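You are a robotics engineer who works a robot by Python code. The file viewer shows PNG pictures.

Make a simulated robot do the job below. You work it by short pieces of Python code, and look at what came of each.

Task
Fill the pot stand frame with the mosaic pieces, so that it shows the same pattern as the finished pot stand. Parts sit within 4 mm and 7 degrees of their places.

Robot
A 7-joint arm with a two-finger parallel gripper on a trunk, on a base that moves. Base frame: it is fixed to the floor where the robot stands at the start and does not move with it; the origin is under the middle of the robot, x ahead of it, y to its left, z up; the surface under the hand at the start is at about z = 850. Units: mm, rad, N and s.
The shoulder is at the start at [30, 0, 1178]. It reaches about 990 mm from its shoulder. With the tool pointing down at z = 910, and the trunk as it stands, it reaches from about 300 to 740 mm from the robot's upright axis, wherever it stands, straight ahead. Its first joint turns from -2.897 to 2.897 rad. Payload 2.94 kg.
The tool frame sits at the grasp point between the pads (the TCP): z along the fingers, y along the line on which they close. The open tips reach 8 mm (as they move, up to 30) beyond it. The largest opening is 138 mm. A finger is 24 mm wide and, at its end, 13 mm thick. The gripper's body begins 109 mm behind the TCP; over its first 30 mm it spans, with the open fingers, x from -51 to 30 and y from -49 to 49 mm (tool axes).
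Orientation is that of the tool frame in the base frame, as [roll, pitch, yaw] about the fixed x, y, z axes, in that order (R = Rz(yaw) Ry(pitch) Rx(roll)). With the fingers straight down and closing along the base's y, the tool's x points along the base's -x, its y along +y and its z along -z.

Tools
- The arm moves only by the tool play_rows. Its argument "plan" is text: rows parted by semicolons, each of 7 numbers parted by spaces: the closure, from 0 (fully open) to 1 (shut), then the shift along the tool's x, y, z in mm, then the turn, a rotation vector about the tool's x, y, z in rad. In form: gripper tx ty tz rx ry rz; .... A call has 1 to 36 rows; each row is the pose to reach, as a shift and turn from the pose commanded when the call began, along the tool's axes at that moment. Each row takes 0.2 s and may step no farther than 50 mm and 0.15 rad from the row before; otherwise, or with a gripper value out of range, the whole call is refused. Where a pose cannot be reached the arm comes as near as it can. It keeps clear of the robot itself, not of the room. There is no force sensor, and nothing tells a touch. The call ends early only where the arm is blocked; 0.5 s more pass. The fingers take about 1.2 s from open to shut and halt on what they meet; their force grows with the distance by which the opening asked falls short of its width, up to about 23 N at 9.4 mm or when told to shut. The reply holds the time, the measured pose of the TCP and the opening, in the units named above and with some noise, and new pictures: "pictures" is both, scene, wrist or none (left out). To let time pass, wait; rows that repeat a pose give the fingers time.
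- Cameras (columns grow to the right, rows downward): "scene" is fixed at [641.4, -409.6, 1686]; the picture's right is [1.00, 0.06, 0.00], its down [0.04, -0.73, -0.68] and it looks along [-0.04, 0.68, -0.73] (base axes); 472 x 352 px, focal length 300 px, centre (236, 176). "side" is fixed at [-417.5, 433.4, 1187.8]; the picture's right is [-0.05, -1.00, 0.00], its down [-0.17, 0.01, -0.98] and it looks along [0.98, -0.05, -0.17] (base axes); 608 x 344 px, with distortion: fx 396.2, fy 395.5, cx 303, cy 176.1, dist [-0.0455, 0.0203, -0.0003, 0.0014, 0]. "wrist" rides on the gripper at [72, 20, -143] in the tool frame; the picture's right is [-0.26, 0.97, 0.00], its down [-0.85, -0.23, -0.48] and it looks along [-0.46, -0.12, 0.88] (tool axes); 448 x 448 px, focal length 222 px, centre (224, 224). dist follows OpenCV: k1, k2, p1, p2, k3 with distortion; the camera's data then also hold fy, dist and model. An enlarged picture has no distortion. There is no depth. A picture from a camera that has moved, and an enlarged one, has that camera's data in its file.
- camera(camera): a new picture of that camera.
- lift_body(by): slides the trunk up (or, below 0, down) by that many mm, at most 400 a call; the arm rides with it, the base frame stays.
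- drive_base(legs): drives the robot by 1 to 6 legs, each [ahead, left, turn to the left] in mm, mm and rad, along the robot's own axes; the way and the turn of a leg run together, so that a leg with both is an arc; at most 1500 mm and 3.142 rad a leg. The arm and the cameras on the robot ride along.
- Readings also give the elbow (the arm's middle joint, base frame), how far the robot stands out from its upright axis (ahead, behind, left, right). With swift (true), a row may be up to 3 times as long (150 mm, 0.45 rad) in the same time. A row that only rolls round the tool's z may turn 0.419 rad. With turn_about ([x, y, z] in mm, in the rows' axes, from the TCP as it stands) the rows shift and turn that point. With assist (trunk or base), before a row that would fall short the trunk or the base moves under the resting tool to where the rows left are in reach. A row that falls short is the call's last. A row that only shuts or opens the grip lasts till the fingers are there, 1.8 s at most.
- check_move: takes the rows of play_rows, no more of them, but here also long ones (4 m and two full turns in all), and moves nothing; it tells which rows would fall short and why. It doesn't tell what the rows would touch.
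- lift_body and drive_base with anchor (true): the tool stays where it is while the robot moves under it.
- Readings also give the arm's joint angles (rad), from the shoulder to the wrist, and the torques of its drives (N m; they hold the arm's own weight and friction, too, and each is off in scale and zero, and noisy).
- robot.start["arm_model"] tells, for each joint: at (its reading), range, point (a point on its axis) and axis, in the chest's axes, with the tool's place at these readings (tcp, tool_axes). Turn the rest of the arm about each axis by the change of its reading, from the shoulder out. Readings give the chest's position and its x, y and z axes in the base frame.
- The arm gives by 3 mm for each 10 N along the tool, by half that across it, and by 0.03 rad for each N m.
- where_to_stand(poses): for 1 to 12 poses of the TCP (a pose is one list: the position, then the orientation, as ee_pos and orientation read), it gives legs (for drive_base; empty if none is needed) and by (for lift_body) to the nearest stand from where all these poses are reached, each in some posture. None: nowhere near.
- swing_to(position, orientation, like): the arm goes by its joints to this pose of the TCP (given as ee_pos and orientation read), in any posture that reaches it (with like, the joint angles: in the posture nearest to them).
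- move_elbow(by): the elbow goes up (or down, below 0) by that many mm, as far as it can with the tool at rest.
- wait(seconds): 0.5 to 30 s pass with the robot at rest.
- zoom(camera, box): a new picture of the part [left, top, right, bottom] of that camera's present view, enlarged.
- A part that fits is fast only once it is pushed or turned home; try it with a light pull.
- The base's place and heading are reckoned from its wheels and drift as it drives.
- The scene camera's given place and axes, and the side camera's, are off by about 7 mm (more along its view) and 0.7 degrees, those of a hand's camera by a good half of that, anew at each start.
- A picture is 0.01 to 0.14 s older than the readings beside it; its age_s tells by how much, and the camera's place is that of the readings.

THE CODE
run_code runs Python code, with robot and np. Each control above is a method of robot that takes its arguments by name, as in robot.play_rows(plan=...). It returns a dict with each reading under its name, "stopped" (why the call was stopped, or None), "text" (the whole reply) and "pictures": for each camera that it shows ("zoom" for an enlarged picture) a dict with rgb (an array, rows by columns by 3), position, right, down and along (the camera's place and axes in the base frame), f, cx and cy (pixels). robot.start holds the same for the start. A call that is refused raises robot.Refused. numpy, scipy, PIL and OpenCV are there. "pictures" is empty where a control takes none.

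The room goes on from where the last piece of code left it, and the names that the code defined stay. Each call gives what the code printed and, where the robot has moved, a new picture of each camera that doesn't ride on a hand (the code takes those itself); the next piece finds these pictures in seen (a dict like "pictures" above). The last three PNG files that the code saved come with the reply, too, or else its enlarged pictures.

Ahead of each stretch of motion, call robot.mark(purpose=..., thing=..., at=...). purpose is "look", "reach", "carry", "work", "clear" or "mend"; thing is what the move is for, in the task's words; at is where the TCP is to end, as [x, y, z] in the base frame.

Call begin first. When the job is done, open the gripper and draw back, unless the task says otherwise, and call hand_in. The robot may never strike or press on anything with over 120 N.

Request:
begin()

```text
The code runs in /workdir/runs/start0.
t: 0.0
ee_pos: [462.7, -93.7, 1137.5]
orientation: [-3.141, -0.001, -3.14]
gripper_width: 137.8
joint angles: [0.241, 0.211, 0.031, 1.782, -0.007, 1.148, -0.208]
joint torques: [-0.54, -12.88, -0.61, -5.39, 0.13, 0.05, 0.16]
elbow: [134.5, -28.0, 1522.8]
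trunk travel left (down, up): [-398.0, 55.0]
robot x, y, heading: [0.0, 1.9, -0.002]
stands out: [513.0, 283.0, 283.0, 283.0]
chest position: [-0.4, 0.5, 1177.7]
chest axes: [[1.0, 0.0, 0.0], [0.0, 1.0, 0.0], [0.0, 0.0, 1.0]]
at 0 s; pictures: scene, side
```

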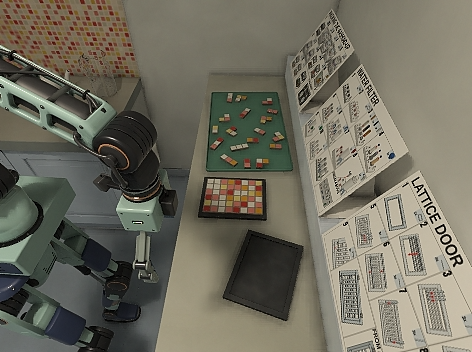

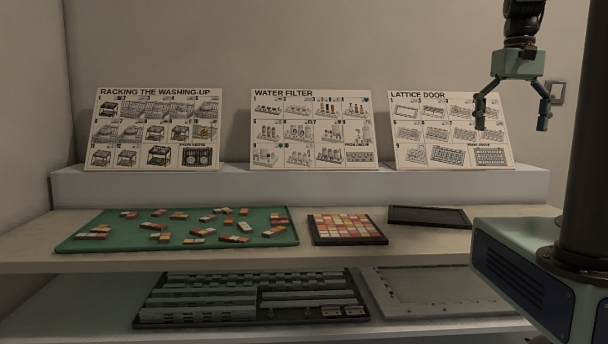

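```python
import numpy as np, cv2
from PIL import Image
print(robot.start.keys())
print(robot.start['arm_model'])
def save(p,n):
    Image.fromarray(np.asarray(p['rgb']).astype(np.uint8)).save(n)
z1=robot.zoom(camera='scene',box=[195,85,305,180]); 
z2=robot.zoom(camera='scene',box=[190,165,280,230]); 
z3=robot.zoom(camera='scene',box=[210,220,320,330]); 
for i,z in enumerate([z1,z2,z3]):
    p=z['pictures']['zoom']; print({k:v for k,v in p.items() if k!='rgb'}, p['rgb'].shape)
    save(p,f'z{i}.png')
```

```text
dict_keys(['stopped', 'text', 't', 'ee_pos', 'orientation', 'gripper_width', 'joint angles', 'joint torques', 'elbow', 'trunk travel left (down, up)', 'robot x, y, heading', 'stands out', 'chest position', 'chest axes', 'pictures', 'arm_model'])
{'at': [0.24086, 0.21153, 0.03142, 1.78181, -0.00733, 1.14843, -0.20717], 'range': [[-2.86234, 2.86234], [-1.46608, 2.05949], [-2.56563, 2.56563], [0.03491, 2.56563], [-2.86234, 2.86234], [-2.00713, 2.00713], [-3.00197, 3.00197]], 'point': [[30.0, 0.0, -140.0], [30.0, 0.0, 0.0], [52.0, -5.4, 105.6], [136.1, -25.0, 344.8], [249.8, -49.1, 330.1], [462.2, -93.8, 232.5], [462.2, -93.8, 162.5]], 'axis': [[0.0, 0.0, -1.0], [0.2386, 0.9711, 0.0], [0.2039, -0.0501, 0.9777], [0.2086, 0.978, 0.0066], [0.8926, -0.1876, -0.4099], [0.2057, 0.9786, -0.0001], [-0.0001, -0.0001, -1.0]], 'slides': [False, False, False, False, False, False, False], 'tcp': [462.2, -93.8, -39.5], 'tool_axes': [[-1.0, 0.0, 0.0001], [0.0, 1.0, -0.0001], [-0.0001, -0.0001, -1.0]]}
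{'position': array([ 641.4, -409.6, 1686. ]), 'right': array([0.9982, 0.0598, 0.    ]), 'down': array([ 0.0437, -0.7296, -0.6825]), 'along': array([-0.0408,  0.6812, -0.7309]), 'f': 1112.4, 'cx': 184.1, 'cy': 337.2, 'age_s': 0.107} (352, 472, 3)
{'position': array([ 641.4, -409.6, 1686. ]), 'right': array([0.9982, 0.0598, 0.    ]), 'down': array([ 0.0437, -0.7296, -0.6825]), 'along': array([-0.0408,  0.6812, -0.7309]), 'f': 1574.5, 'cx': 241.2, 'cy': 63.2, 'age_s': 0.107} (352, 472, 3)
{'position': array([ 641.4, -409.6, 1686. ]), 'right': array([0.9982, 0.0598, 0.    ]), 'down': array([ 0.0437, -0.7296, -0.6825]), 'along': array([-0.0408,  0.6812, -0.7309]), 'f': 960.7, 'cx': 143.2, 'cy': -140.8, 'age_s': 0.107} (352, 472, 3)
at 0 s; pictures: z0.png, z1.png, z2.png
```

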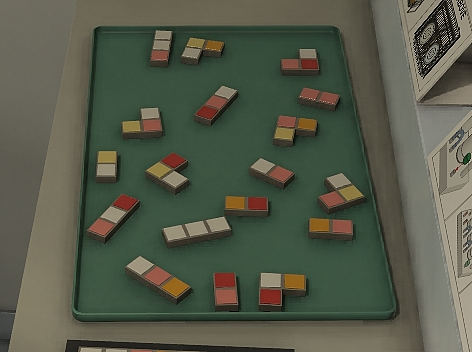

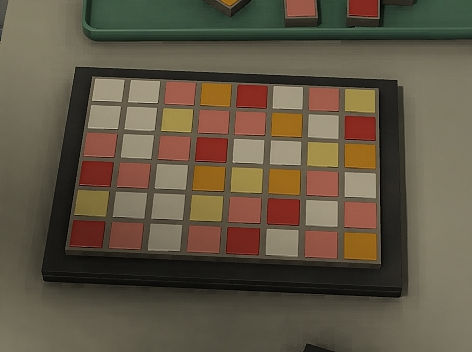

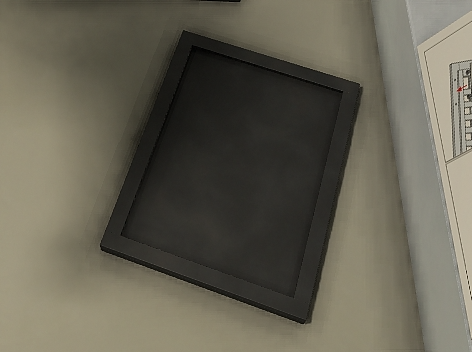

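```python
def zoomcap(cam,box):
    return robot.zoom(camera=cam,box=list(box))['pictures']['zoom']
Z={}
Z['t1']=zoomcap('scene',[205,85,284,144])
Z['t2']=zoomcap('scene',[205,120,284,179])
Z['t3']=zoomcap('scene',[215,120,294,179])
Z['ref']=zoomcap('scene',[193,168,272,227])
for k in ['t1','t3','ref']:
    im=Image.fromarray(Z[k]['rgb']).resize((472*2,352*2),Image.BICUBIC); im.save(k+'.png')
print({k:v for k,v in Z['ref'].items() if k!='rgb'})
```

```text
{'position': array([ 641.4, -409.6, 1686. ]), 'right': array([0.9982, 0.0598, 0.    ]), 'down': array([ 0.0437, -0.7296, -0.6825]), 'along': array([-0.0408,  0.6812, -0.7309]), 'f': 1791.2, 'cx': 256.9, 'cy': 47.7, 'age_s': 0.107}
at 0 s; pictures: t1.png, t3.png, ref.png
```

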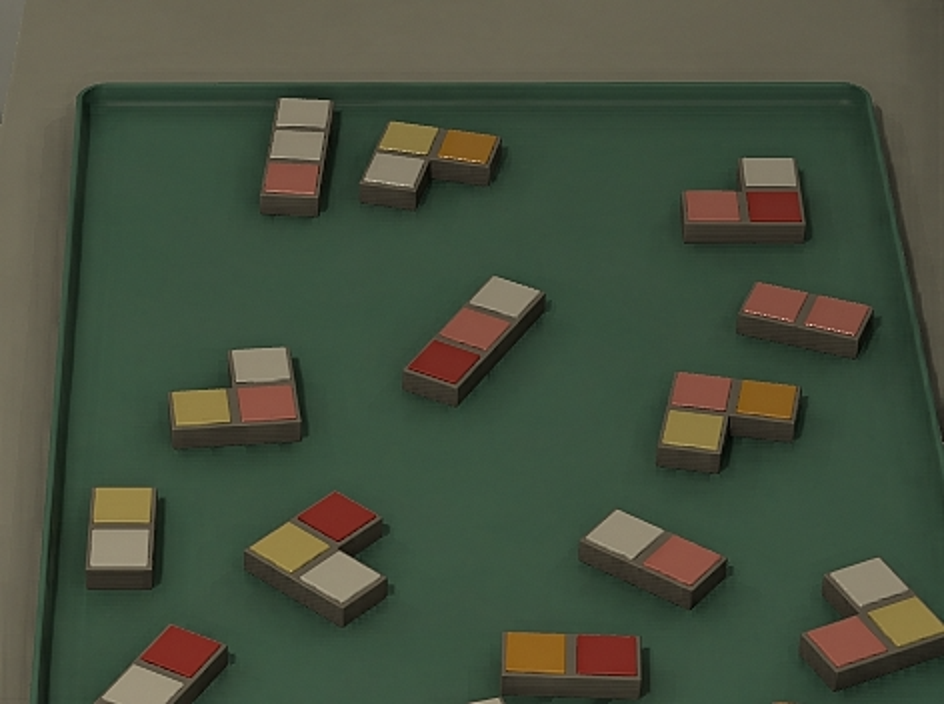

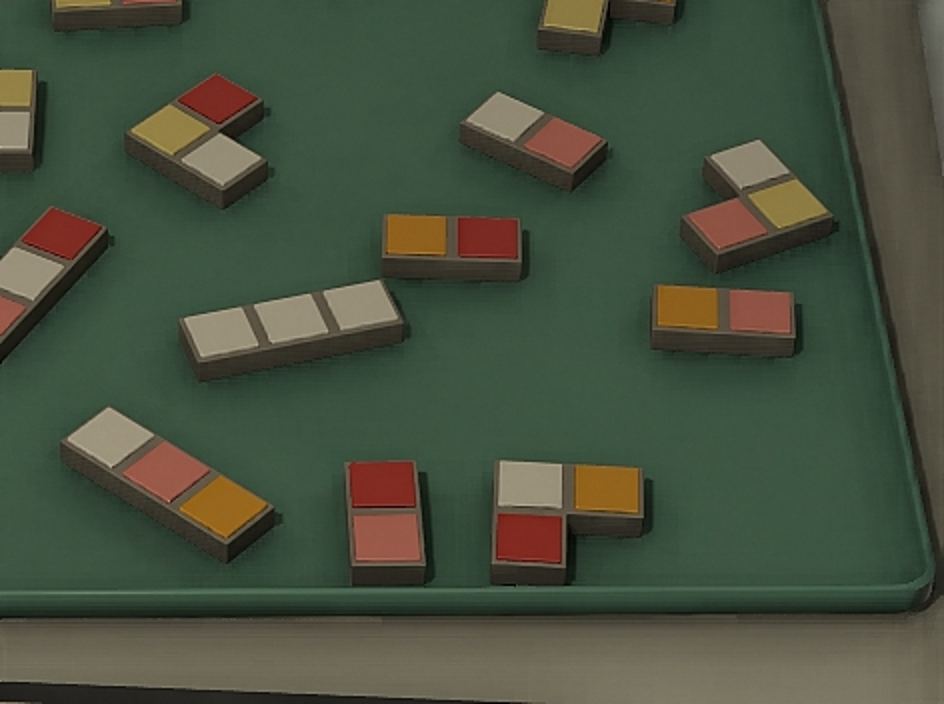

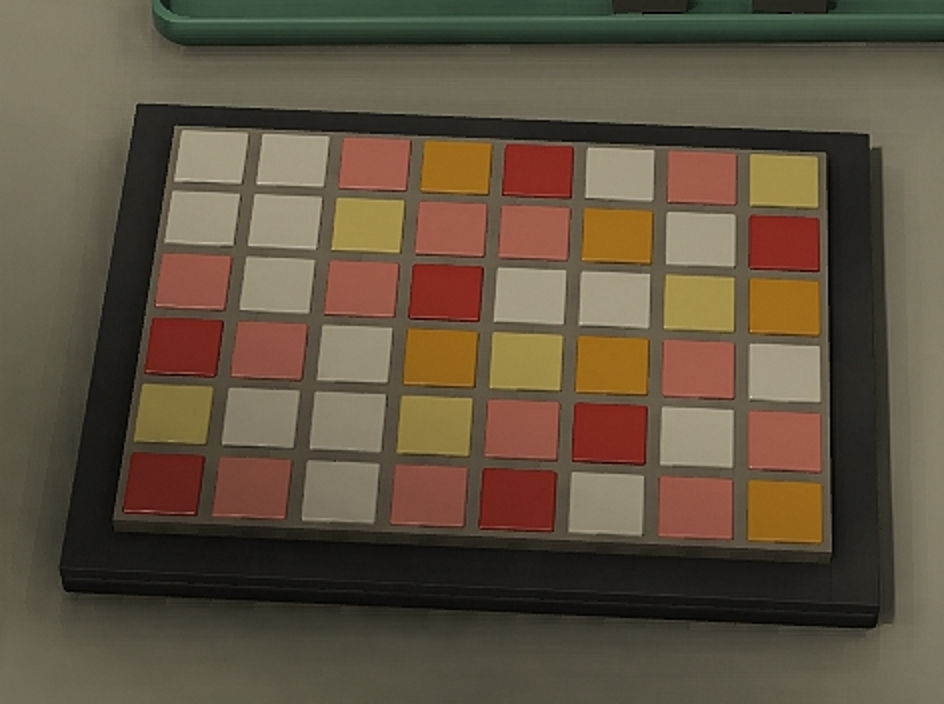

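```python
G=["WWPORWPY","WWYPPOWR","PWPRWWYO","RPWOYOPW","YWWYPRWP","RPWPRWPO"]
# piece cells in (x right, y up) seen from above
P={1:[((0,0),'W'),((1,0),'W'),((2,0),'P')],
2:[((0,0),'Y'),((1,0),'O'),((0,-1),'W')],
3:[((0,0),'R'),((-1,0),'P'),((0,1),'W')],
4:[((0,0),'W'),((1,0),'P'),((2,0),'R')],
5:[((0,0),'P'),((1,0),'P')],
6:[((0,0),'P'),((-1,0),'Y'),((0,1),'W')],
7:[((0,0),'P'),((1,0),'O'),((0,-1),'Y')],
8:[((0,0),'Y'),((1,0),'W')],
9:[((0,0),'Y'),((0,1),'R'),((1,0),'W')],
10:[((0,0),'W'),((1,0),'P')],
11:[((0,0),'Y'),((0,1),'W'),((-1,0),'P')],
12:[((0,0),'R'),((1,0),'W'),((2,0),'P')],
13:[((0,0),'O'),((1,0),'R')],
14:[((0,0),'W'),((1,0),'W'),((2,0),'W')],
15:[((0,0),'O'),((1,0),'P')],
16:[((0,0),'W'),((1,0),'P'),((2,0),'O')],
17:[((0,0),'R'),((1,0),'P')],
18:[((0,0),'W'),((1,0),'O'),((0,-1),'R')]}
col={(c,5-r):G[r][c] for r in range(6) for c in range(8)}
def rot(p,k):
    x,y=p
    for _ in range(k): x,y=-y,x
    return x,y
pl={}
for n,cells in P.items():
    L=[];seen_=set()
    for k in range(4):
        for (ox,oy) in col:
            cs=[(rot(p,k)[0]+ox,rot(p,k)[1]+oy) for p,_ in cells]
            if all(col.get(c)==cc for c,(_,cc) in zip(cs,cells)) and frozenset(cs) not in seen_:
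                seen_.add(frozenset(cs)); L.append((k,cs))
    pl[n]=L
    print(n,len(L))
sols=[]
def rec(used,rem,cur):
    if not rem: sols.append(dict(cur)); return
    c=min(set(col)-used)
    for n in rem:
        for k,cs in pl[n]:
            if c in cs and not used&set(cs):
                cur[n]=(k,cs); rec(used|set(cs),rem-{n},cur); del cur[n]
rec(set(),frozenset(P),{})
print(len(sols))
for s in sols:
    m={c:n for n,(k,cs) in s.items() for c in cs}
    for y in range(5,-1,-1): print(' '.join(f"{m[(x,y)]:2d}{col[(x,y)]}" for x in range(8)))
    print()
w=robot.camera(camera='wrist')['pictures']['wrist']; save(w,'w.png')
print({k:v for k,v in w.items() if k!='rgb'})
Z['s1']=zoomcap('side',[295,190,397,250]); save(Z['s1'],'s1.png')
Z['s2']=zoomcap('side',[378,185,480,245]); save(Z['s2'],'s2.png')
```

```text
1 4
2 1
3 2
4 6
5 1
6 3
7 2
8 6
9 1
10 20
11 3
12 3
13 4
14 2
15 6
16 4
17 9
18 1
1
 1W 14W  7P  7O 18R 18W  6P  6Y
 1W 14W  7Y  5P  5P 18O  6W 13R
 1P 14W 17P 17R  2W  8W  8Y 13O
 9R 10P 10W  2O  2Y 16O 16P 16W
 9Y  9W 11W 11Y  3P 12R 12W 12P
 4R  4P  4W 11P  3R  3W 15P 15O

{'position': array([ 389.3,  -74. , 1281.9]), 'right': array([0.2611, 0.9653, 0.0016]), 'down': array([ 0.8488, -0.2304,  0.4759]), 'along': array([ 0.4598, -0.1229, -0.8795]), 'f': 222.1, 'cx': 224.0, 'cy': 224.0, 'age_s': 0.027}
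at 0 s; pictures: w.png, s1.png, s2.png
```

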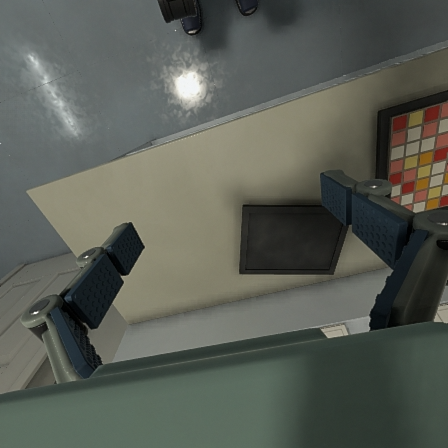

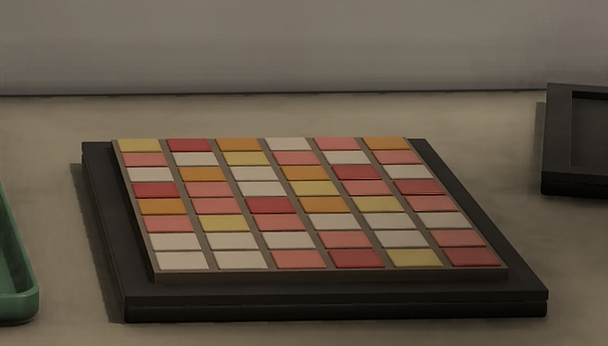

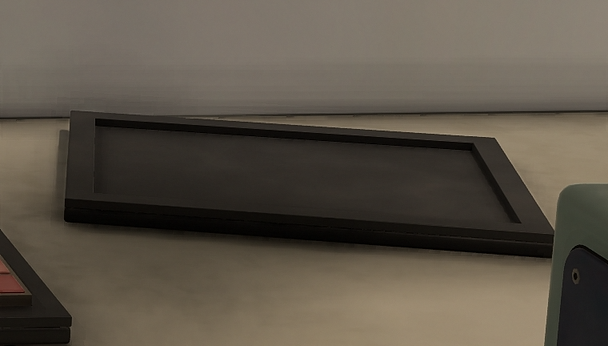

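```python
SOL=sols[0]
from scipy.spatial.transform import Rotation as Rot
from scipy.optimize import least_squares
def camR(p): 
    M=np.array([p['right'],p['down'],p['along']],float)
    U,_,Vt=np.linalg.svd(M); return U@Vt
def proj(p,X):
    X=np.atleast_2d(X).astype(float); c=(X-p['position'])@camR(p).T
    return np.stack([p['cx']+p['f']*c[:,0]/c[:,2],p['cy']+p['f']*c[:,1]/c[:,2]],1)
def ray(p,uv):
    uv=np.atleast_2d(uv).astype(float)
    d=np.stack([(uv[:,0]-p['cx'])/p['f'],(uv[:,1]-p['cy'])/p['f'],np.ones(len(uv))],1)@camR(p)
    return d
def unproj(p,uv,z):
    d=ray(p,uv); t=(z-p['position'][2])/d[:,2]
    return p['position']+d*t[:,None]
def tri(obs):
    A=np.zeros((3,3));b=np.zeros(3)
    for p,uv in obs:
        d=ray(p,uv)[0]; d/=np.linalg.norm(d); M=np.eye(3)-np.outer(d,d); A+=M; b+=M@p['position']
    return np.linalg.solve(A,b)
# ref top corners: scene (2x pixel), side
sc=np.array([[175,126],[827,152],[831,551],[114,520]])/2
sd=np.array([[156,272],[111,139],[409,137],[507,267]])
for a,b in zip(sc,sd):
    X=tri([(Z['ref'],a),(Z['s1'],b)]); print(X.round(1), proj(Z['ref'],X).round(1),a, proj(Z['s1'],X).round(1),b)
Z['w1']=zoomcap('wrist',[230,180,350,300]); Z['w2']=zoomcap('wrist',[340,90,448,220])
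for k in ['w1','w2']:
    Image.fromarray(Z[k]['rgb']).resize((896,896),Image.BICUBIC).save(k+'.png'); print({kk:v for kk,v in Z[k].items() if kk!='rgb'})
Z['fr']=zoomcap('scene',[200,225,330,322])
Image.fromarray((255*(Z['fr']['rgb']/255.)**0.6).astype(np.uint8)).resize((944,704),Image.BICUBIC).save('fr.png')
```

```text
[493.7 342.6 870.8] [[92.2 49.5]] [87.5 63. ] [[171.9 286.2]] [156 272]
[696.2 346.2 871.1] [[418.4  59.1]] [413.5  76. ] [[126.5 153.9]] [111 139]
[697.7 193.2 871.4] [[421.6 259.4]] [415.5 275.5] [[424.  148.8]] [409 137]
[496.2 191.6 870.5] [[ 64.  245.3]] [ 57. 260.] [[525.  279.5]] [507 267]
{'position': array([ 389.3,  -74. , 1281.9]), 'right': array([0.2611, 0.9653, 0.0016]), 'down': array([ 0.8488, -0.2304,  0.4759]), 'along': array([ 0.4598, -0.1229, -0.8795]), 'f': 829.3, 'cx': -22.4, 'cy': 164.3, 'age_s': 0.027}
{'position': array([ 389.3,  -74. , 1281.9]), 'right': array([0.2611, 0.9653, 0.0016]), 'down': array([ 0.8488, -0.2304,  0.4759]), 'along': array([ 0.4598, -0.1229, -0.8795]), 'f': 765.5, 'cx': -323.9, 'cy': 461.8, 'age_s': 0.027}
at 0 s; pictures: w1.png, w2.png, fr.png
```

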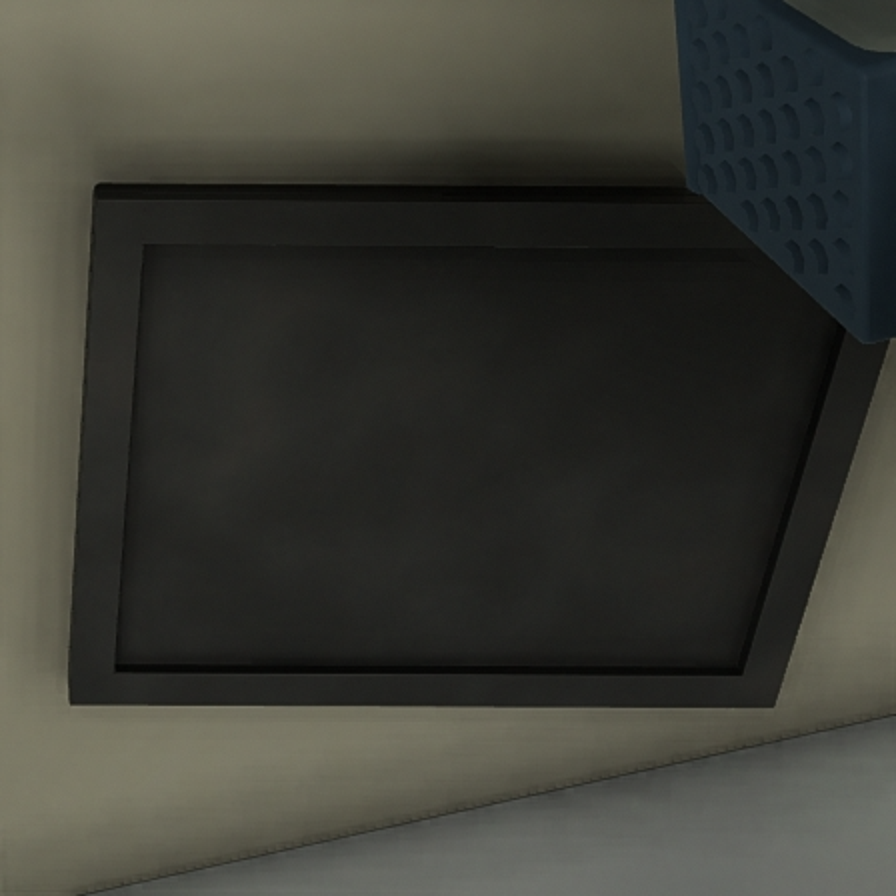

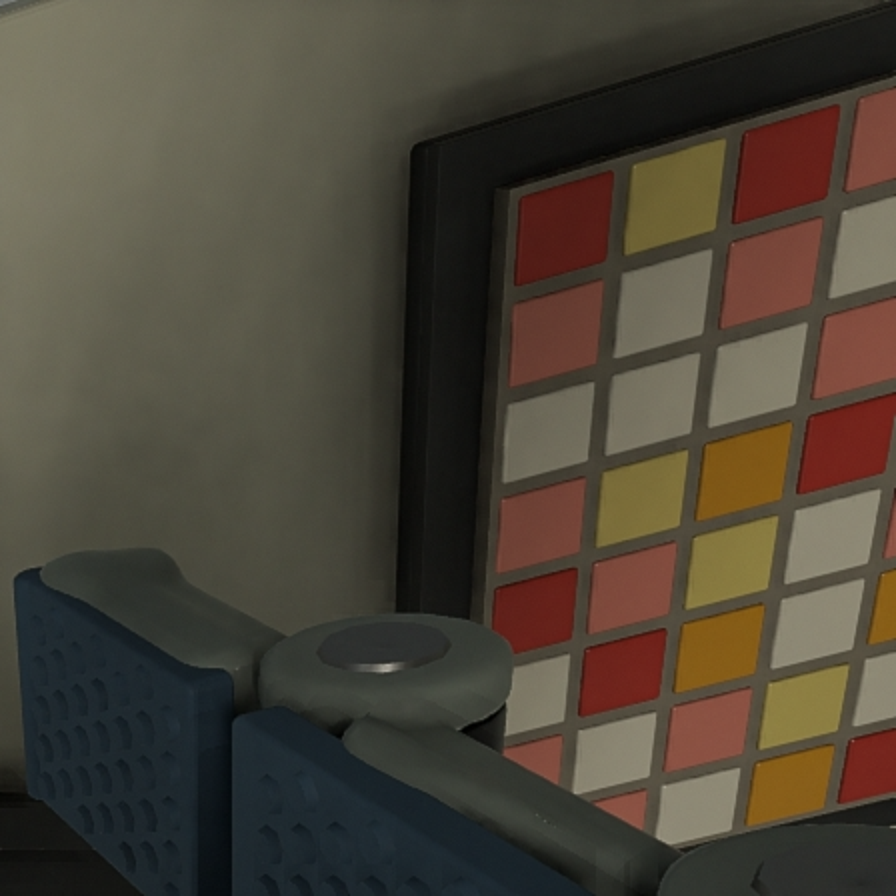

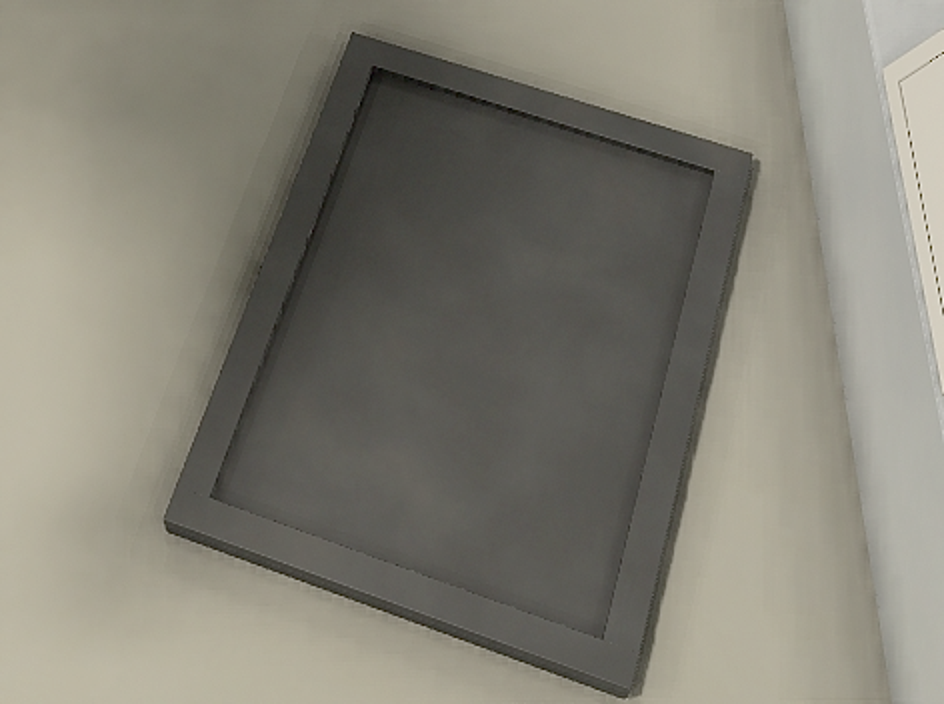

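```python
from scipy import ndimage as ndi
def classify(rgb):
    im=cv2.GaussianBlur(rgb.astype(np.float32),(0,0),0.8)
    r,g,b=im[...,0],im[...,1],im[...,2]
    gr=g/(r+1); br=b/(r+1)
    lab=np.zeros(r.shape,np.uint8)
    lab[(gr<0.42)&(r>50)]=5 #R
    lab[(gr>=0.45)&(gr<0.72)&(br>0.36)&(br<0.68)&(r>90)]=4 #P
    lab[(gr>=0.52)&(gr<0.8)&(br<0.3)&(r>80)]=3 #O
    lab[(gr>=0.8)&(gr<1.02)&(br<0.6)&(r>90)]=2 #Y
    lab[(gr>=0.88)&(gr<1.08)&(br>0.72)&(r>112)]=1 #W
    return lab
CN=' WYOPR'
def samp(im,uv):
    return np.stack([ndi.map_coordinates(im[...,c],[uv[...,1]-.5,uv[...,0]-.5],order=1,mode='nearest') for c in range(im.shape[2])],-1)
def refine_quad(rgb,q,rad=2.5,n=14):
    im=rgb.astype(np.float32); lines=[]; c=q.mean(0); res=[]
    for i in range(4):
        a,b=q[i],q[(i+1)%4]; t=(b-a)/np.linalg.norm(b-a); nn=np.array([t[1],-t[0]])
        if nn@(a-c)<0: nn=-nn
        pts=a+np.linspace(.15,.85,n)[:,None]*(b-a)
        s=np.arange(-rad,rad+.01,.25)
        v=samp(im,pts[:,None,:]+s[None,:,None]*nn)
        d=v[:,0].mean(0)-v[:,-1].mean(0); 
        if np.linalg.norm(d)<6: return None
        d/=np.linalg.norm(d); f=v@d
        g=-(f[:,4:]-f[:,:-4]); sm=s[2:-2]
        g=np.clip(g-0.5*g.max(1,keepdims=True),0,None)+1e-9
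        off=(g*sm).sum(1)/g.sum(1)
        E=pts+off[:,None]*nn
        vx,vy,x0,y0=cv2.fitLine(E.astype(np.float32),cv2.DIST_HUBER,0,.01,.01).ravel()
        lines.append(np.array([vy,-vx,vx*y0-vy*x0],float)); res.append(np.std(E@lines[-1][:2]+lines[-1][2]))
    out=[]
    for i in range(4):
        x=np.cross(lines[i-1],lines[i]); out.append(x[:2]/x[2])
    return np.array(out),max(res)
def qcenter(q):
    h=np.c_[q,np.ones(4)]; x=np.cross(np.cross(h[0],h[2]),np.cross(h[1],h[3])); return x[:2]/x[2]
def detect(p,amin=80,amax=40000,lab=None):
    rgb=p['rgb']; lab=classify(rgb) if lab is None else lab; out=[]
    for k in range(1,6):
        m=cv2.morphologyEx((lab==k).astype(np.uint8),cv2.MORPH_OPEN,np.ones((3,3),np.uint8))
        cs,_=cv2.findContours(m,cv2.RETR_EXTERNAL,cv2.CHAIN_APPROX_NONE)
        for c in cs:
            A=cv2.contourArea(c)
            if not amin<A<amax: continue
            x,y,w,h=cv2.boundingRect(c)
            if x<2 or y<2 or x+w>rgb.shape[1]-2 or y+h>rgb.shape[0]-2: continue
            hull=cv2.convexHull(c); q=None
            for e in np.linspace(.02,.09,8):
                ap=cv2.approxPolyDP(hull,e*cv2.arcLength(hull,True),True)
                if len(ap)==4: q=ap[:,0].astype(float)+.5; break
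            if q is None or A<0.85*cv2.contourArea(hull): continue
            r=refine_quad(rgb,q)
            if r is None: continue
            r=refine_quad(rgb,r[0],rad=2)
            if r is None or not np.isfinite(r[0]).all(): continue
            out.append(dict(c=CN[k],q=r[0],uv=qcenter(r[0]),res=r[1]))
    return out
def show(p,dets=(),name='d.png',s=2,polys=(),gamma=1.0,pts=()):
    im=(255*(p['rgb']/255.)**gamma).astype(np.uint8)
    im=cv2.resize(im,None,fx=s,fy=s,interpolation=cv2.INTER_CUBIC)
    for d in dets:
        cv2.polylines(im,[np.round((d['q']*s-.5)*16).astype(np.int32)],True,(0,255,255),1,cv2.LINE_AA,4)
        cv2.putText(im,d['c'],tuple(int(v) for v in d['uv']*s),0,.4,(0,0,255))
    for q in polys:
        cv2.polylines(im,[np.round((np.array(q)*s-.5)*16).astype(np.int32)],True,(0,255,0),1,cv2.LINE_AA,4)
    for q in pts:
        cv2.drawMarker(im,tuple(int(round(v*s-.5)) for v in q),(255,0,255),cv2.MARKER_CROSS,9,1)
    Image.fromarray(im).save(name)
for k in ['ref','t3','w2']:
    D=detect(Z[k]); print(k,len(D)); show(Z[k],D,k+'.png')
```

```text
ref 48
t3 24
w2 25
at 0 s; pictures: ref.png, t3.png, w2.png
```

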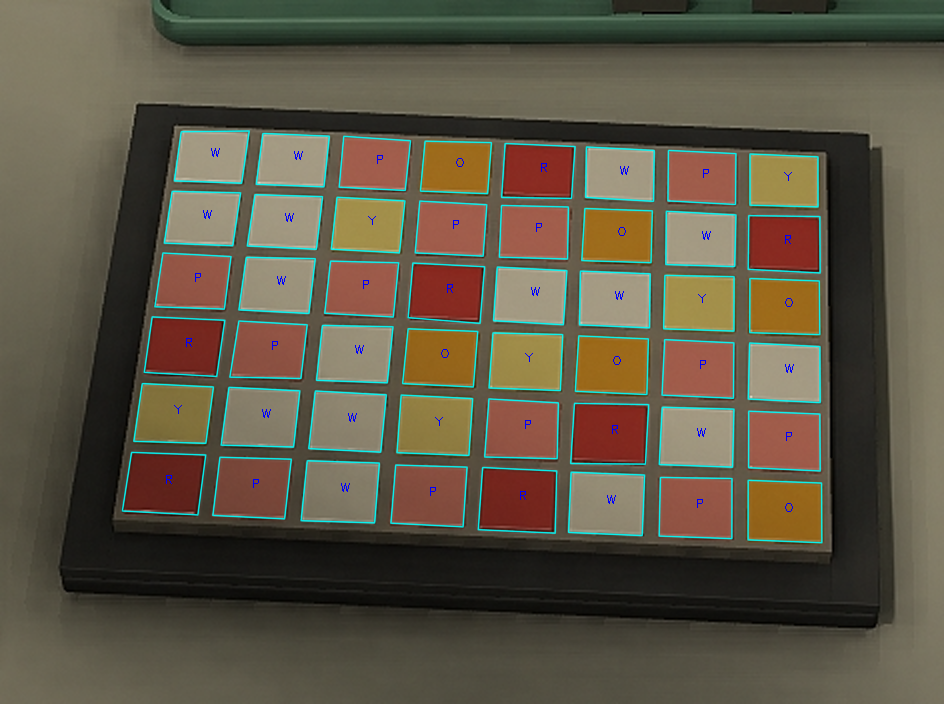

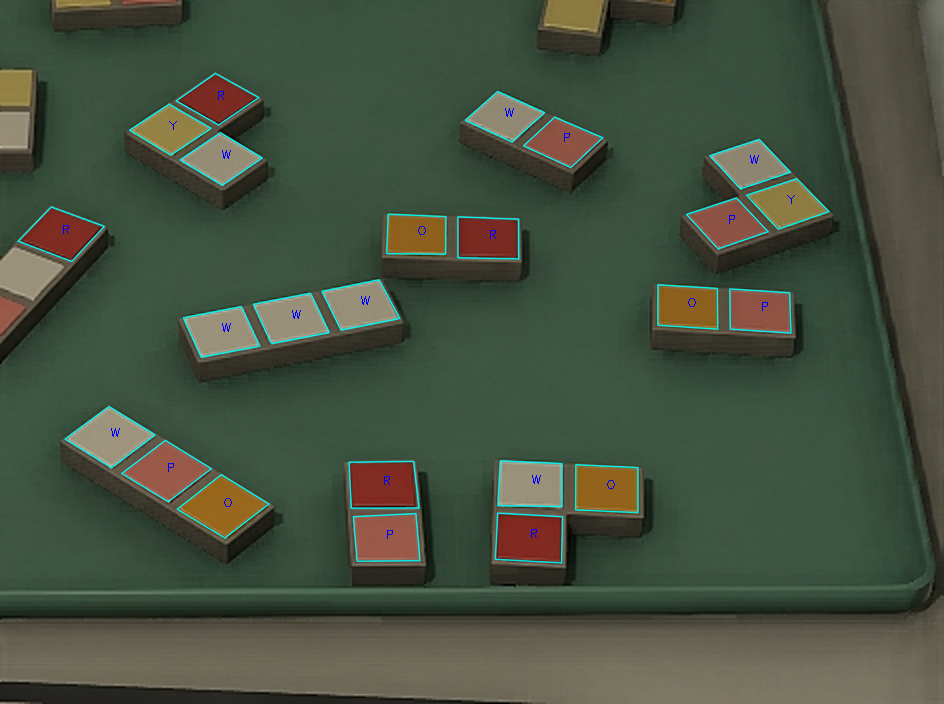

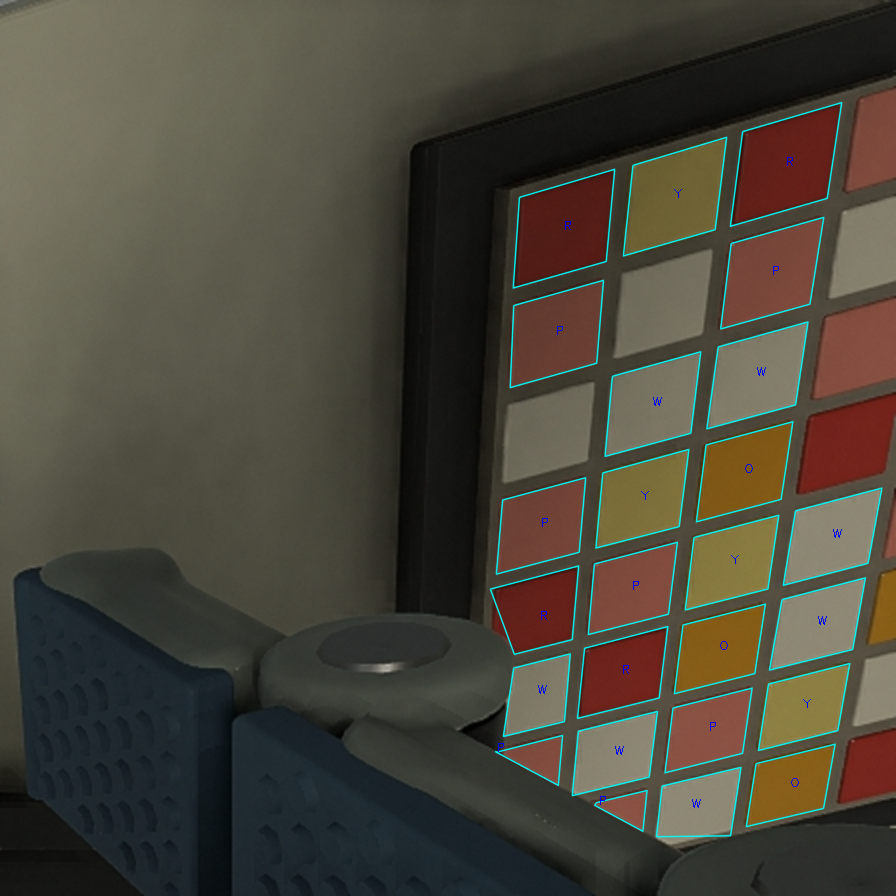

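```python
Z['t4']=zoomcap('scene',[200,120,279,179])
Z['s3']=zoomcap('side',[55,195,157,253]);Z['s4']=zoomcap('side',[130,195,232,253]);Z['s5']=zoomcap('side',[200,195,302,253])
Z['w3']=zoomcap('wrist',[373,100,448,175]);Z['w4']=zoomcap('wrist',[373,145,448,220])
DET={k:detect(Z[k]) for k in ['ref','t1','t2','t3','t4','s1','s3','s4','s5','w2','w3','w4']}
print({k:len(v) for k,v in DET.items()})
for k in ['ref','s1','w2']:
    X=unproj(Z[k],[d['uv'] for d in DET[k]],871)
    i=np.lexsort((X[:,0],X[:,1]))
    print(k,[(DET[k][j]['c'],X[j,:2].round(1).tolist()) for j in i[:10]])
show(Z['s1'],DET['s1'],'a.png');show(Z['s4'],DET['s4'],'b.png');show(Z['s5'],DET['s5'],'c.png')
```

```text
{'ref': 48, 't1': 31, 't2': 27, 't3': 24, 't4': 24, 's1': 25, 's3': 4, 's4': 10, 's5': 7, 'w2': 25, 'w3': 11, 'w4': 18}
ref [('P', [531.1, 194.3]), ('R', [506.2, 194.5]), ('W', [556.3, 194.5]), ('R', [606.5, 194.6]), ('P', [581.2, 194.6]), ('W', [631.3, 194.7]), ('P', [656.3, 194.9]), ('O', [681.4, 195.0]), ('Y', [506.0, 219.3]), ('W', [556.0, 219.4])]
s1 [('P', [526.7, 207.4]), ('P', [552.6, 207.7]), ('P', [605.3, 208.3]), ('P', [633.6, 209.3]), ('P', [683.3, 210.0]), ('P', [711.4, 210.1]), ('Y', [526.2, 233.0]), ('Y', [605.6, 234.3]), ('P', [646.1, 234.8]), ('P', [710.2, 235.6])]
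w2 [('P', [636.0, 201.3]), ('R', [495.1, 205.8]), ('P', [520.5, 206.6]), ('P', [570.6, 207.5]), ('R', [597.9, 209.7]), ('W', [620.6, 211.3]), ('Y', [494.6, 231.2]), ('P', [661.4, 231.7]), ('W', [545.1, 232.3]), ('Y', [570.3, 232.7])]
at 0 s; pictures: a.png, b.png, c.png
```

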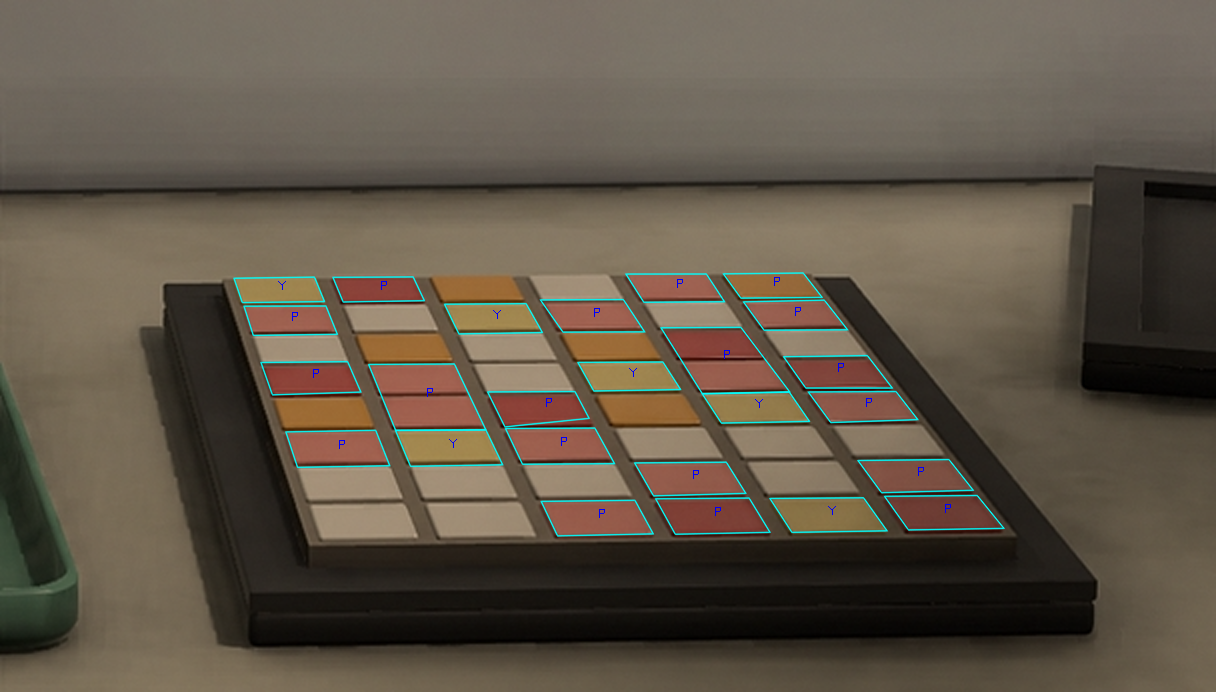

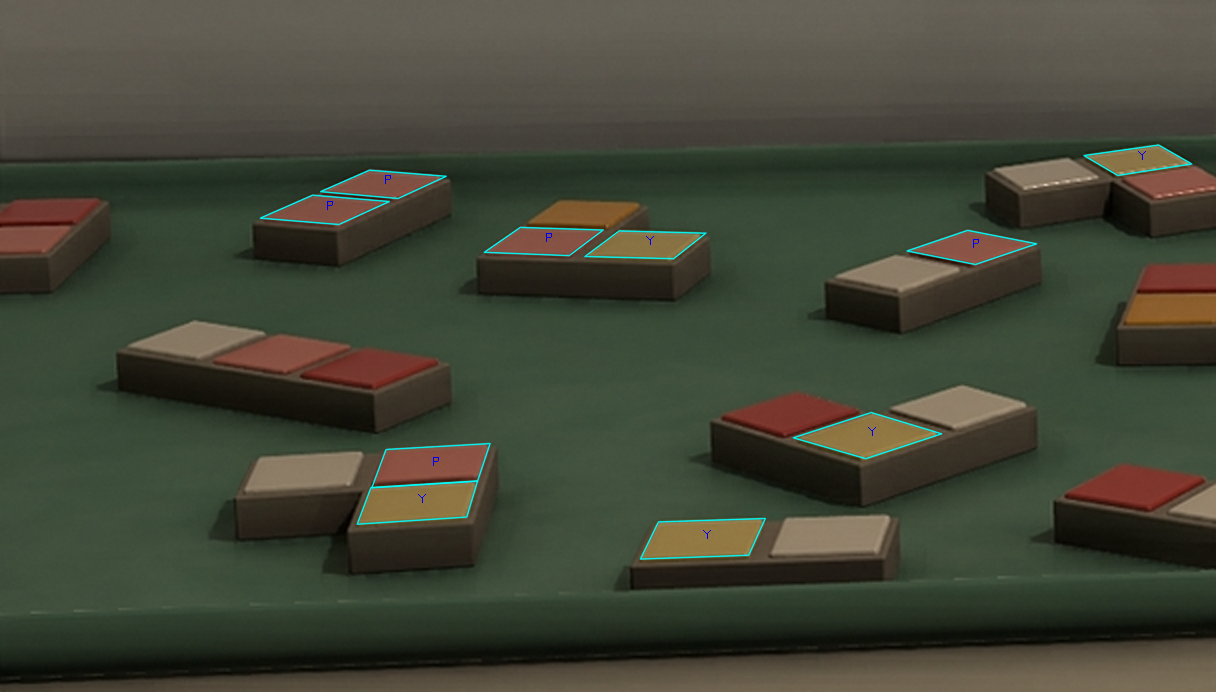

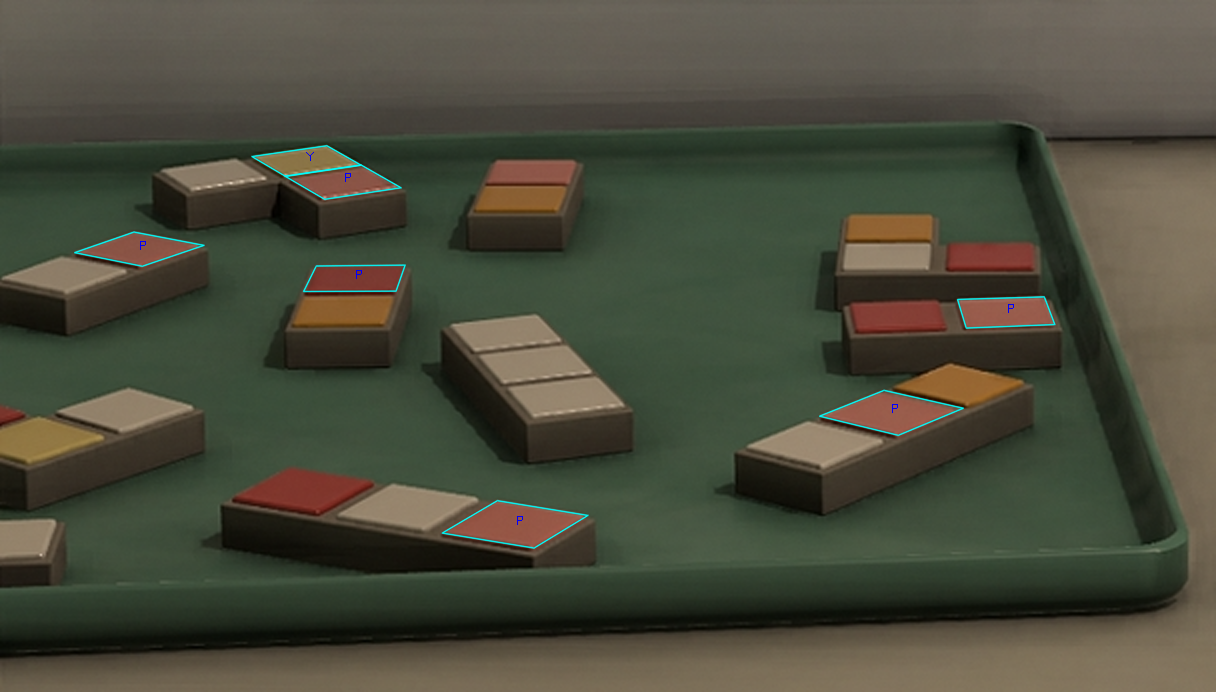

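```python
def adj(p,dt,dr):
    q=dict(p); Rm=Rot.from_rotvec(dr).as_matrix(); M=camR(p)@Rm.T
    q['position']=np.array(p['position'])+dt; q['right'],q['down'],q['along']=M; return q
# tray tiles from the scene
T=[]
for k in ['t1','t2','t3','t4']:
    for d in DET[k]:
        X=unproj(Z[k],d['uv'],864)[0]
        if X[1]>370: T.append((d['c'],X,k,d))
U=[]
for c,X,k,d in T:
    for u in U:
        if np.linalg.norm(u[1]-X)<5: u[2].append((k,d)); break
    else: U.append([c,X,[(k,d)]])
print(len(U))
for u in sorted(U,key=lambda u:-u[1][1]): print(u[0],u[1][:2].round(1),end='; ')
sc0=robot.camera(camera='scene')['pictures']['scene']
print()
print('table front',unproj(sc0,[[209,75],[156,350],[186,190]],850).round())
print('table back',unproj(sc0,[[283,76],[325,345]],850).round())
fo=unproj(Z['fr'],np.array([[352,33],[753,155],[628,686],[164,518]])/2,864); fi=unproj(Z['fr'],np.array([[372,67],[714,171],[603,639],[211,496]])/2,864)
print(fo.round(1),fi.round(1),[np.linalg.norm(fi[i]-fi[i-1]).round(1) for i in range(4)],[np.linalg.norm(fo[i]-fo[i-1]).round(1) for i in range(4)])
a=zoomcap('scene',[0,130,260,352]); show(a,name='a.png',gamma=.7)
a=zoomcap('scene',[0,0,260,200]); show(a,name='b.png',gamma=.7)
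a=robot.camera(camera='side')['pictures']['side']; show(a,name='c.png',gamma=.6)
```

```text
47
W [534.3 914. ]; Y [578.9 897.3]; O [600.8 895.7]; W [533. 889.]; W [728.8 880.8]; W [574.2 872.9]; P [531.8 864.2]; R [730.6 855.2]; P [705.2 855. ]; W [623.  785.6]; P [753.4 781. ]; P [611.8 763.5]; R [601.2 740.5]; W [530.3 734.6]; P [700.1 727.8]; O [725.  724.1]; P [534.9 710. ]; Y [510.  706.4]; Y [697.  703.2]; Y [486.3 644.7]; R [566.  642.3]; W [671.9 638.2]; P [693.  624.8]; Y [549.9 623.6]; W [487.9 619.3]; W [760.4 616.3]; W [569.6 607.5]; Y [773.2 594.7]; P [751.2 582.5]; O [641.3 569.5]; R [666.5 569.2]; R [515.6 562.7]; W [504.6 540.6]; O [735.8 536.5]; P [761.2 536.3]; W [623.  530.8]; W [599.4 522.5]; P [493.3 518.5]; W [575.8 513.9]; W [542.2 459.2]; W [682.7 444.9]; O [707.5 444.4]; P [562.2 443.9]; R [633.9 441.5]; O [581.7 428.4]; R [682.2 419.3]; P [635.6 417. ]; 
table front [[ 399. 1127.  850.]
 [ 432. -230.  850.]
 [ 417.  289.  850.]]
table back [[ 809. 1140.  850.]
 [ 851. -194.  850.]]
[[ 649.5  124.1  864. ]
 [ 820.9   73.7  864. ]
 [ 756.4 -143.3  864. ]
 [ 585.8  -93.7  864. ]] [[ 658.8  107.2  864. ]
 [ 803.8   65.1  864. ]
 [ 748.3 -127.6  864. ]
 [ 602.8  -84.4  864. ]] [np.float64(199.6), np.float64(151.0), np.float64(200.6), np.float64(151.8)] [np.float64(227.0), np.float64(178.7), np.float64(226.3), np.float64(177.7)]
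at 0 s; pictures: a.png, b.png, c.png
```

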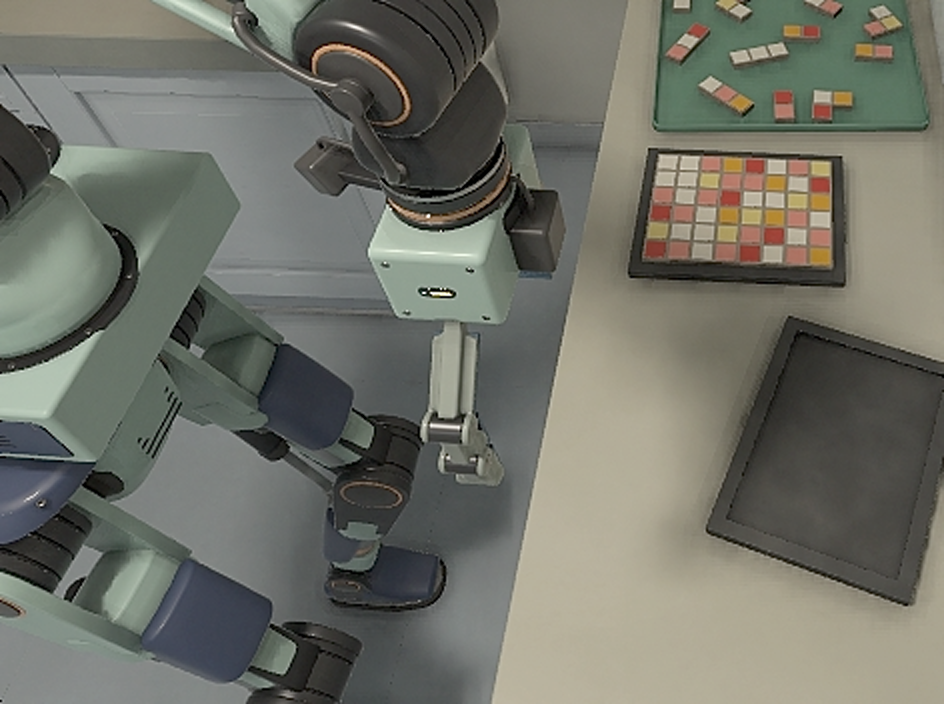

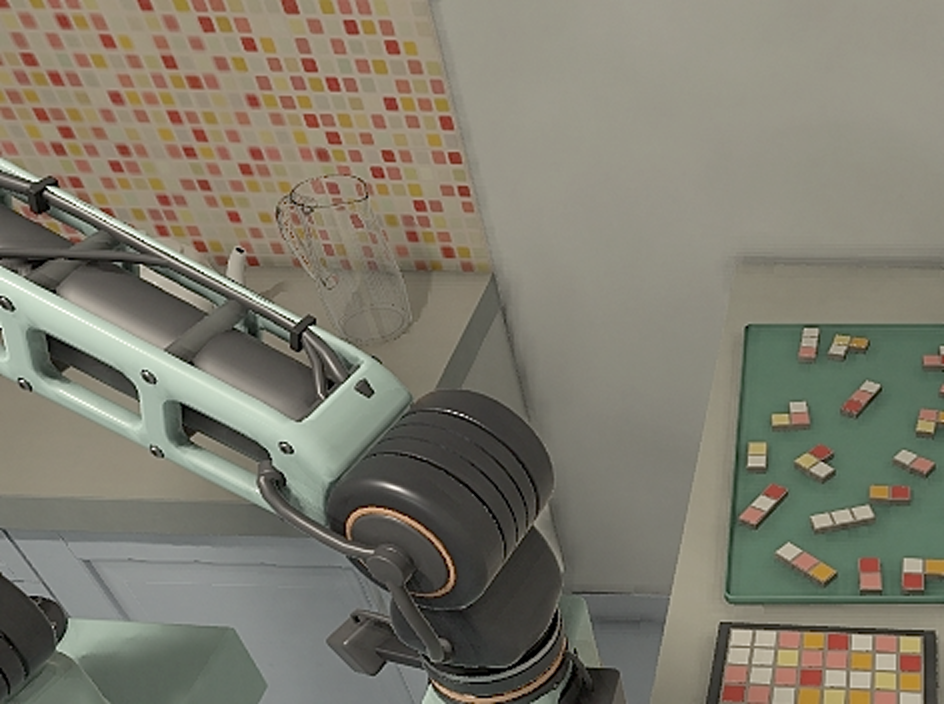

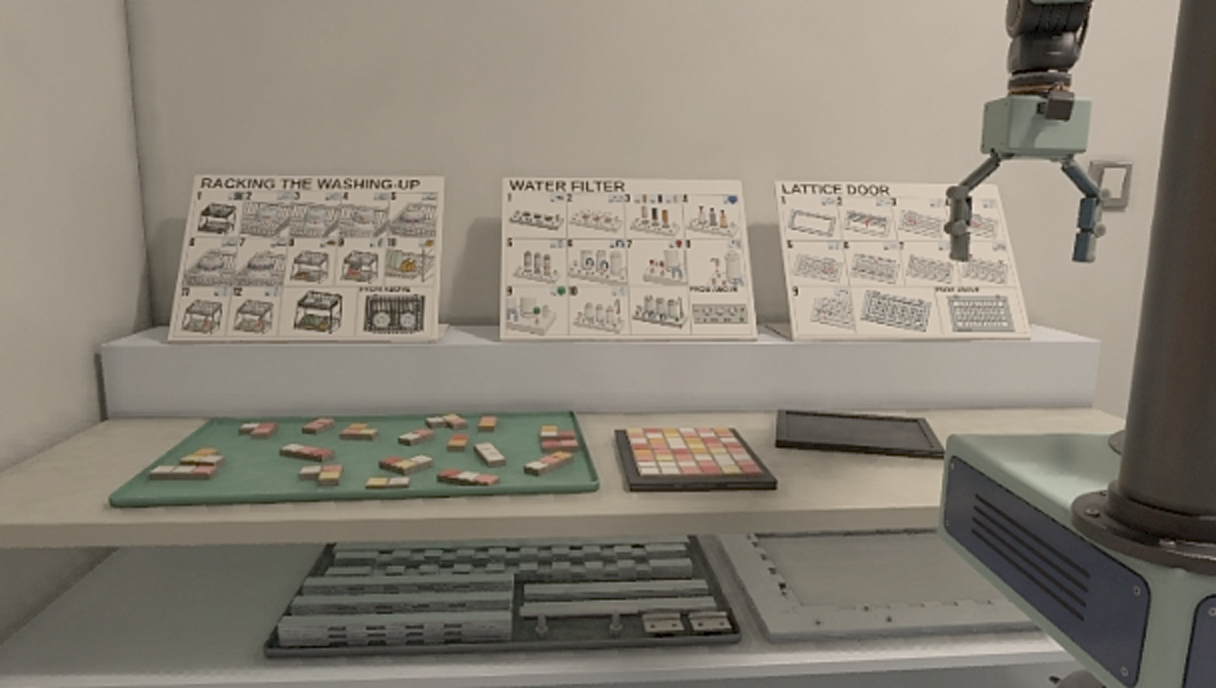

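```python
PITCH=25.0
def R2(a): return np.array([[np.cos(a),-np.sin(a)],[np.sin(a),np.cos(a)]])
def tiles(n,pose,z,pitch=25.):
    c=np.array([p for p,_ in P[n]],float)*pitch
    return np.c_[c@R2(pose[2]).T+pose[:2],np.full(len(c),z)]
# initial piece poses (origin = first cell)
init={1:((534.3,914),(533,889)),2:((578.9,897.3),(600.8,893.7)),3:((730.6,855.2),(705.2,855)),4:((623,785.6),(611.8,763.5)),5:((753.4,781),(730,789)),
6:((534.9,710),(510,706.4)),7:((700.1,727.8),(725,724.1)),8:((486.3,644.7),(487.9,619.3)),9:((549.9,623.6),(566,642.3)),10:((671.9,638.2),(693,624.8)),
11:((773.2,594.7),(760.4,616.3)),12:((515.6,562.7),(504.6,540.6)),13:((641.3,569.5),(666.5,569.2)),14:((575.8,513.9),(599.4,522.5)),15:((735.8,536.5),(761.2,536.3)),
16:((542.2,459.2),(562.2,443.9)),17:((633.9,441.5),(635.6,417)),18:((682.7,444.9),(707.5,444.4))}
PP={}
for n,(a,b) in init.items():
    v=np.subtract(b,a); c=P[n][1][0]; PP[n]=np.array([a[0],a[1],np.arctan2(v[1],v[0])-np.arctan2(c[1],c[0])])
refcells=[(x,y) for x in range(8) for y in range(6)]
def refX(r,z,pitch): return np.c_[(np.array(refcells)-[3.5,2.5])*pitch@R2(r[2]).T+r[:2],np.full(48,z)]
camof={'ref':0,'t1':0,'t2':0,'t3':0,'t4':0,'fr':0,'s1':1,'s2':1,'s3':1,'s4':1,'s5':1,'w1':2,'w2':2,'w3':2,'w4':2}
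def unpack(x):
    cams=x[:18].reshape(3,6); ref=x[18:21]; zr,zt,pitch=x[21:24]; pp=x[24:].reshape(18,3)
    X=[refX(ref,zr,pitch)]+[tiles(n,pp[n-1],zt,pitch) for n in range(1,19)]
    return cams,np.vstack(X)
x0=np.r_[np.zeros(18),593.7,257,0,871,864,25,np.array([PP[n] for n in range(1,19)]).ravel()]
def assoc(x,offs,tol):
    cams,X=unpack(x); O=[]
    for k,D in DET.items():
        c=cams[camof[k]]; p=adj(Z[k],c[:3],c[3:]); 
        uv=proj(p,X+offs[camof[k]])
        for d in D:
            Q=unproj(p,d['q'],868); L=np.linalg.norm(Q-np.roll(Q,1,0),axis=1)
            if L.max()>27 or L.min()<19 or d['res']>.35: continue
            e=np.linalg.norm(uv-d['uv'],axis=1); j=e.argmin()
            if e[j]<tol: O.append((k,j,d['uv']))
    return O
def resid(x,O):
    cams,X=unpack(x); r=[]
    ps={k:adj(Z[k],cams[camof[k]][:3],cams[camof[k]][3:]) for k in DET}
    for k in DET:
        J=[j for kk,j,_ in O if kk==k]
        if J: r.append(((proj(ps[k],X[J])-np.array([u for kk,j,u in O if kk==k]))/0.4).ravel())
    sig=np.array([[5]*3+[.008]*3,[5]*3+[.008]*3,[2.5]*3+[.004]*3])
    r.append((cams/sig).ravel()); r.append((x[24:]-x0[24:])/np.tile([30,30,.5],18))
    return np.concatenate(r)
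O=assoc(x0,[np.zeros(3),np.array([21,13,0]),np.array([-11,12,0])],9)
s=least_squares(resid,x0,args=(O,),loss='soft_l1',x_scale='jac'); 
O=assoc(s.x,np.zeros((3,3)),4); s=least_squares(resid,s.x,args=(O,),loss='soft_l1',x_scale='jac')
xb=s.x; print(len(O),np.std(s.fun)); print(xb[:18].reshape(3,6).round(4)); print(xb[18:24])
CAMD=xb[:18].reshape(3,6).copy()
for n in range(1,19): PP[n]=xb[24:].reshape(18,3)[n-1]; print(n,PP[n][:2].round(1),np.degrees(PP[n][2]).round(1))
Z['c1']=zoomcap('scene',[280,130,472,352]); show(Z['c1'],name='a.png')
Z['c2']=zoomcap('side',[370,80,570,240]); show(Z['c2'],name='b.png')
```

```text
202 0.7712031018852522
[[-5.35970e+00  5.15800e+00 -1.09200e-01  5.40000e-03 -7.20000e-03
   3.20000e-03]
 [-1.06147e+01 -5.47820e+00  7.67870e+00  1.75000e-02  6.00000e-03
  -6.60000e-03]
 [ 7.67730e+00 -2.87600e-01 -1.11700e+00  1.10000e-03 -1.20000e-03
  -7.30000e-03]]
[5.91566372e+02 2.67464657e+02 1.31001633e-02 8.72831072e+02
 8.75121210e+02 2.50569002e+01]
1 [531.2 915.4] -92.6
2 [575.7 899.4] -10.6
3 [726.5 859.8] -356.5
4 [619.8 788.1] -115.4
5 [749.6 785.1] 161.1
6 [532.6 711.3] -349.7
7 [696.8 730.9] -7.7
8 [484.8 645. ] -86.2
9 [547.9 624.7] -38.7
10 [668.9 641.3] -32.4
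11 [769.7 598.7] 30.1
12 [514.2 563.9] -116.1
13 [638.8 572.1] -0.1
14 [573.8 515.7] 20.5
15 [732.9 540.2] -0.6
16 [540.8 461. ] -37.6
17 [631.7 444.6] -85.6
18 [680. 448.] -0.4
at 0 s; pictures: a.png, b.png
```

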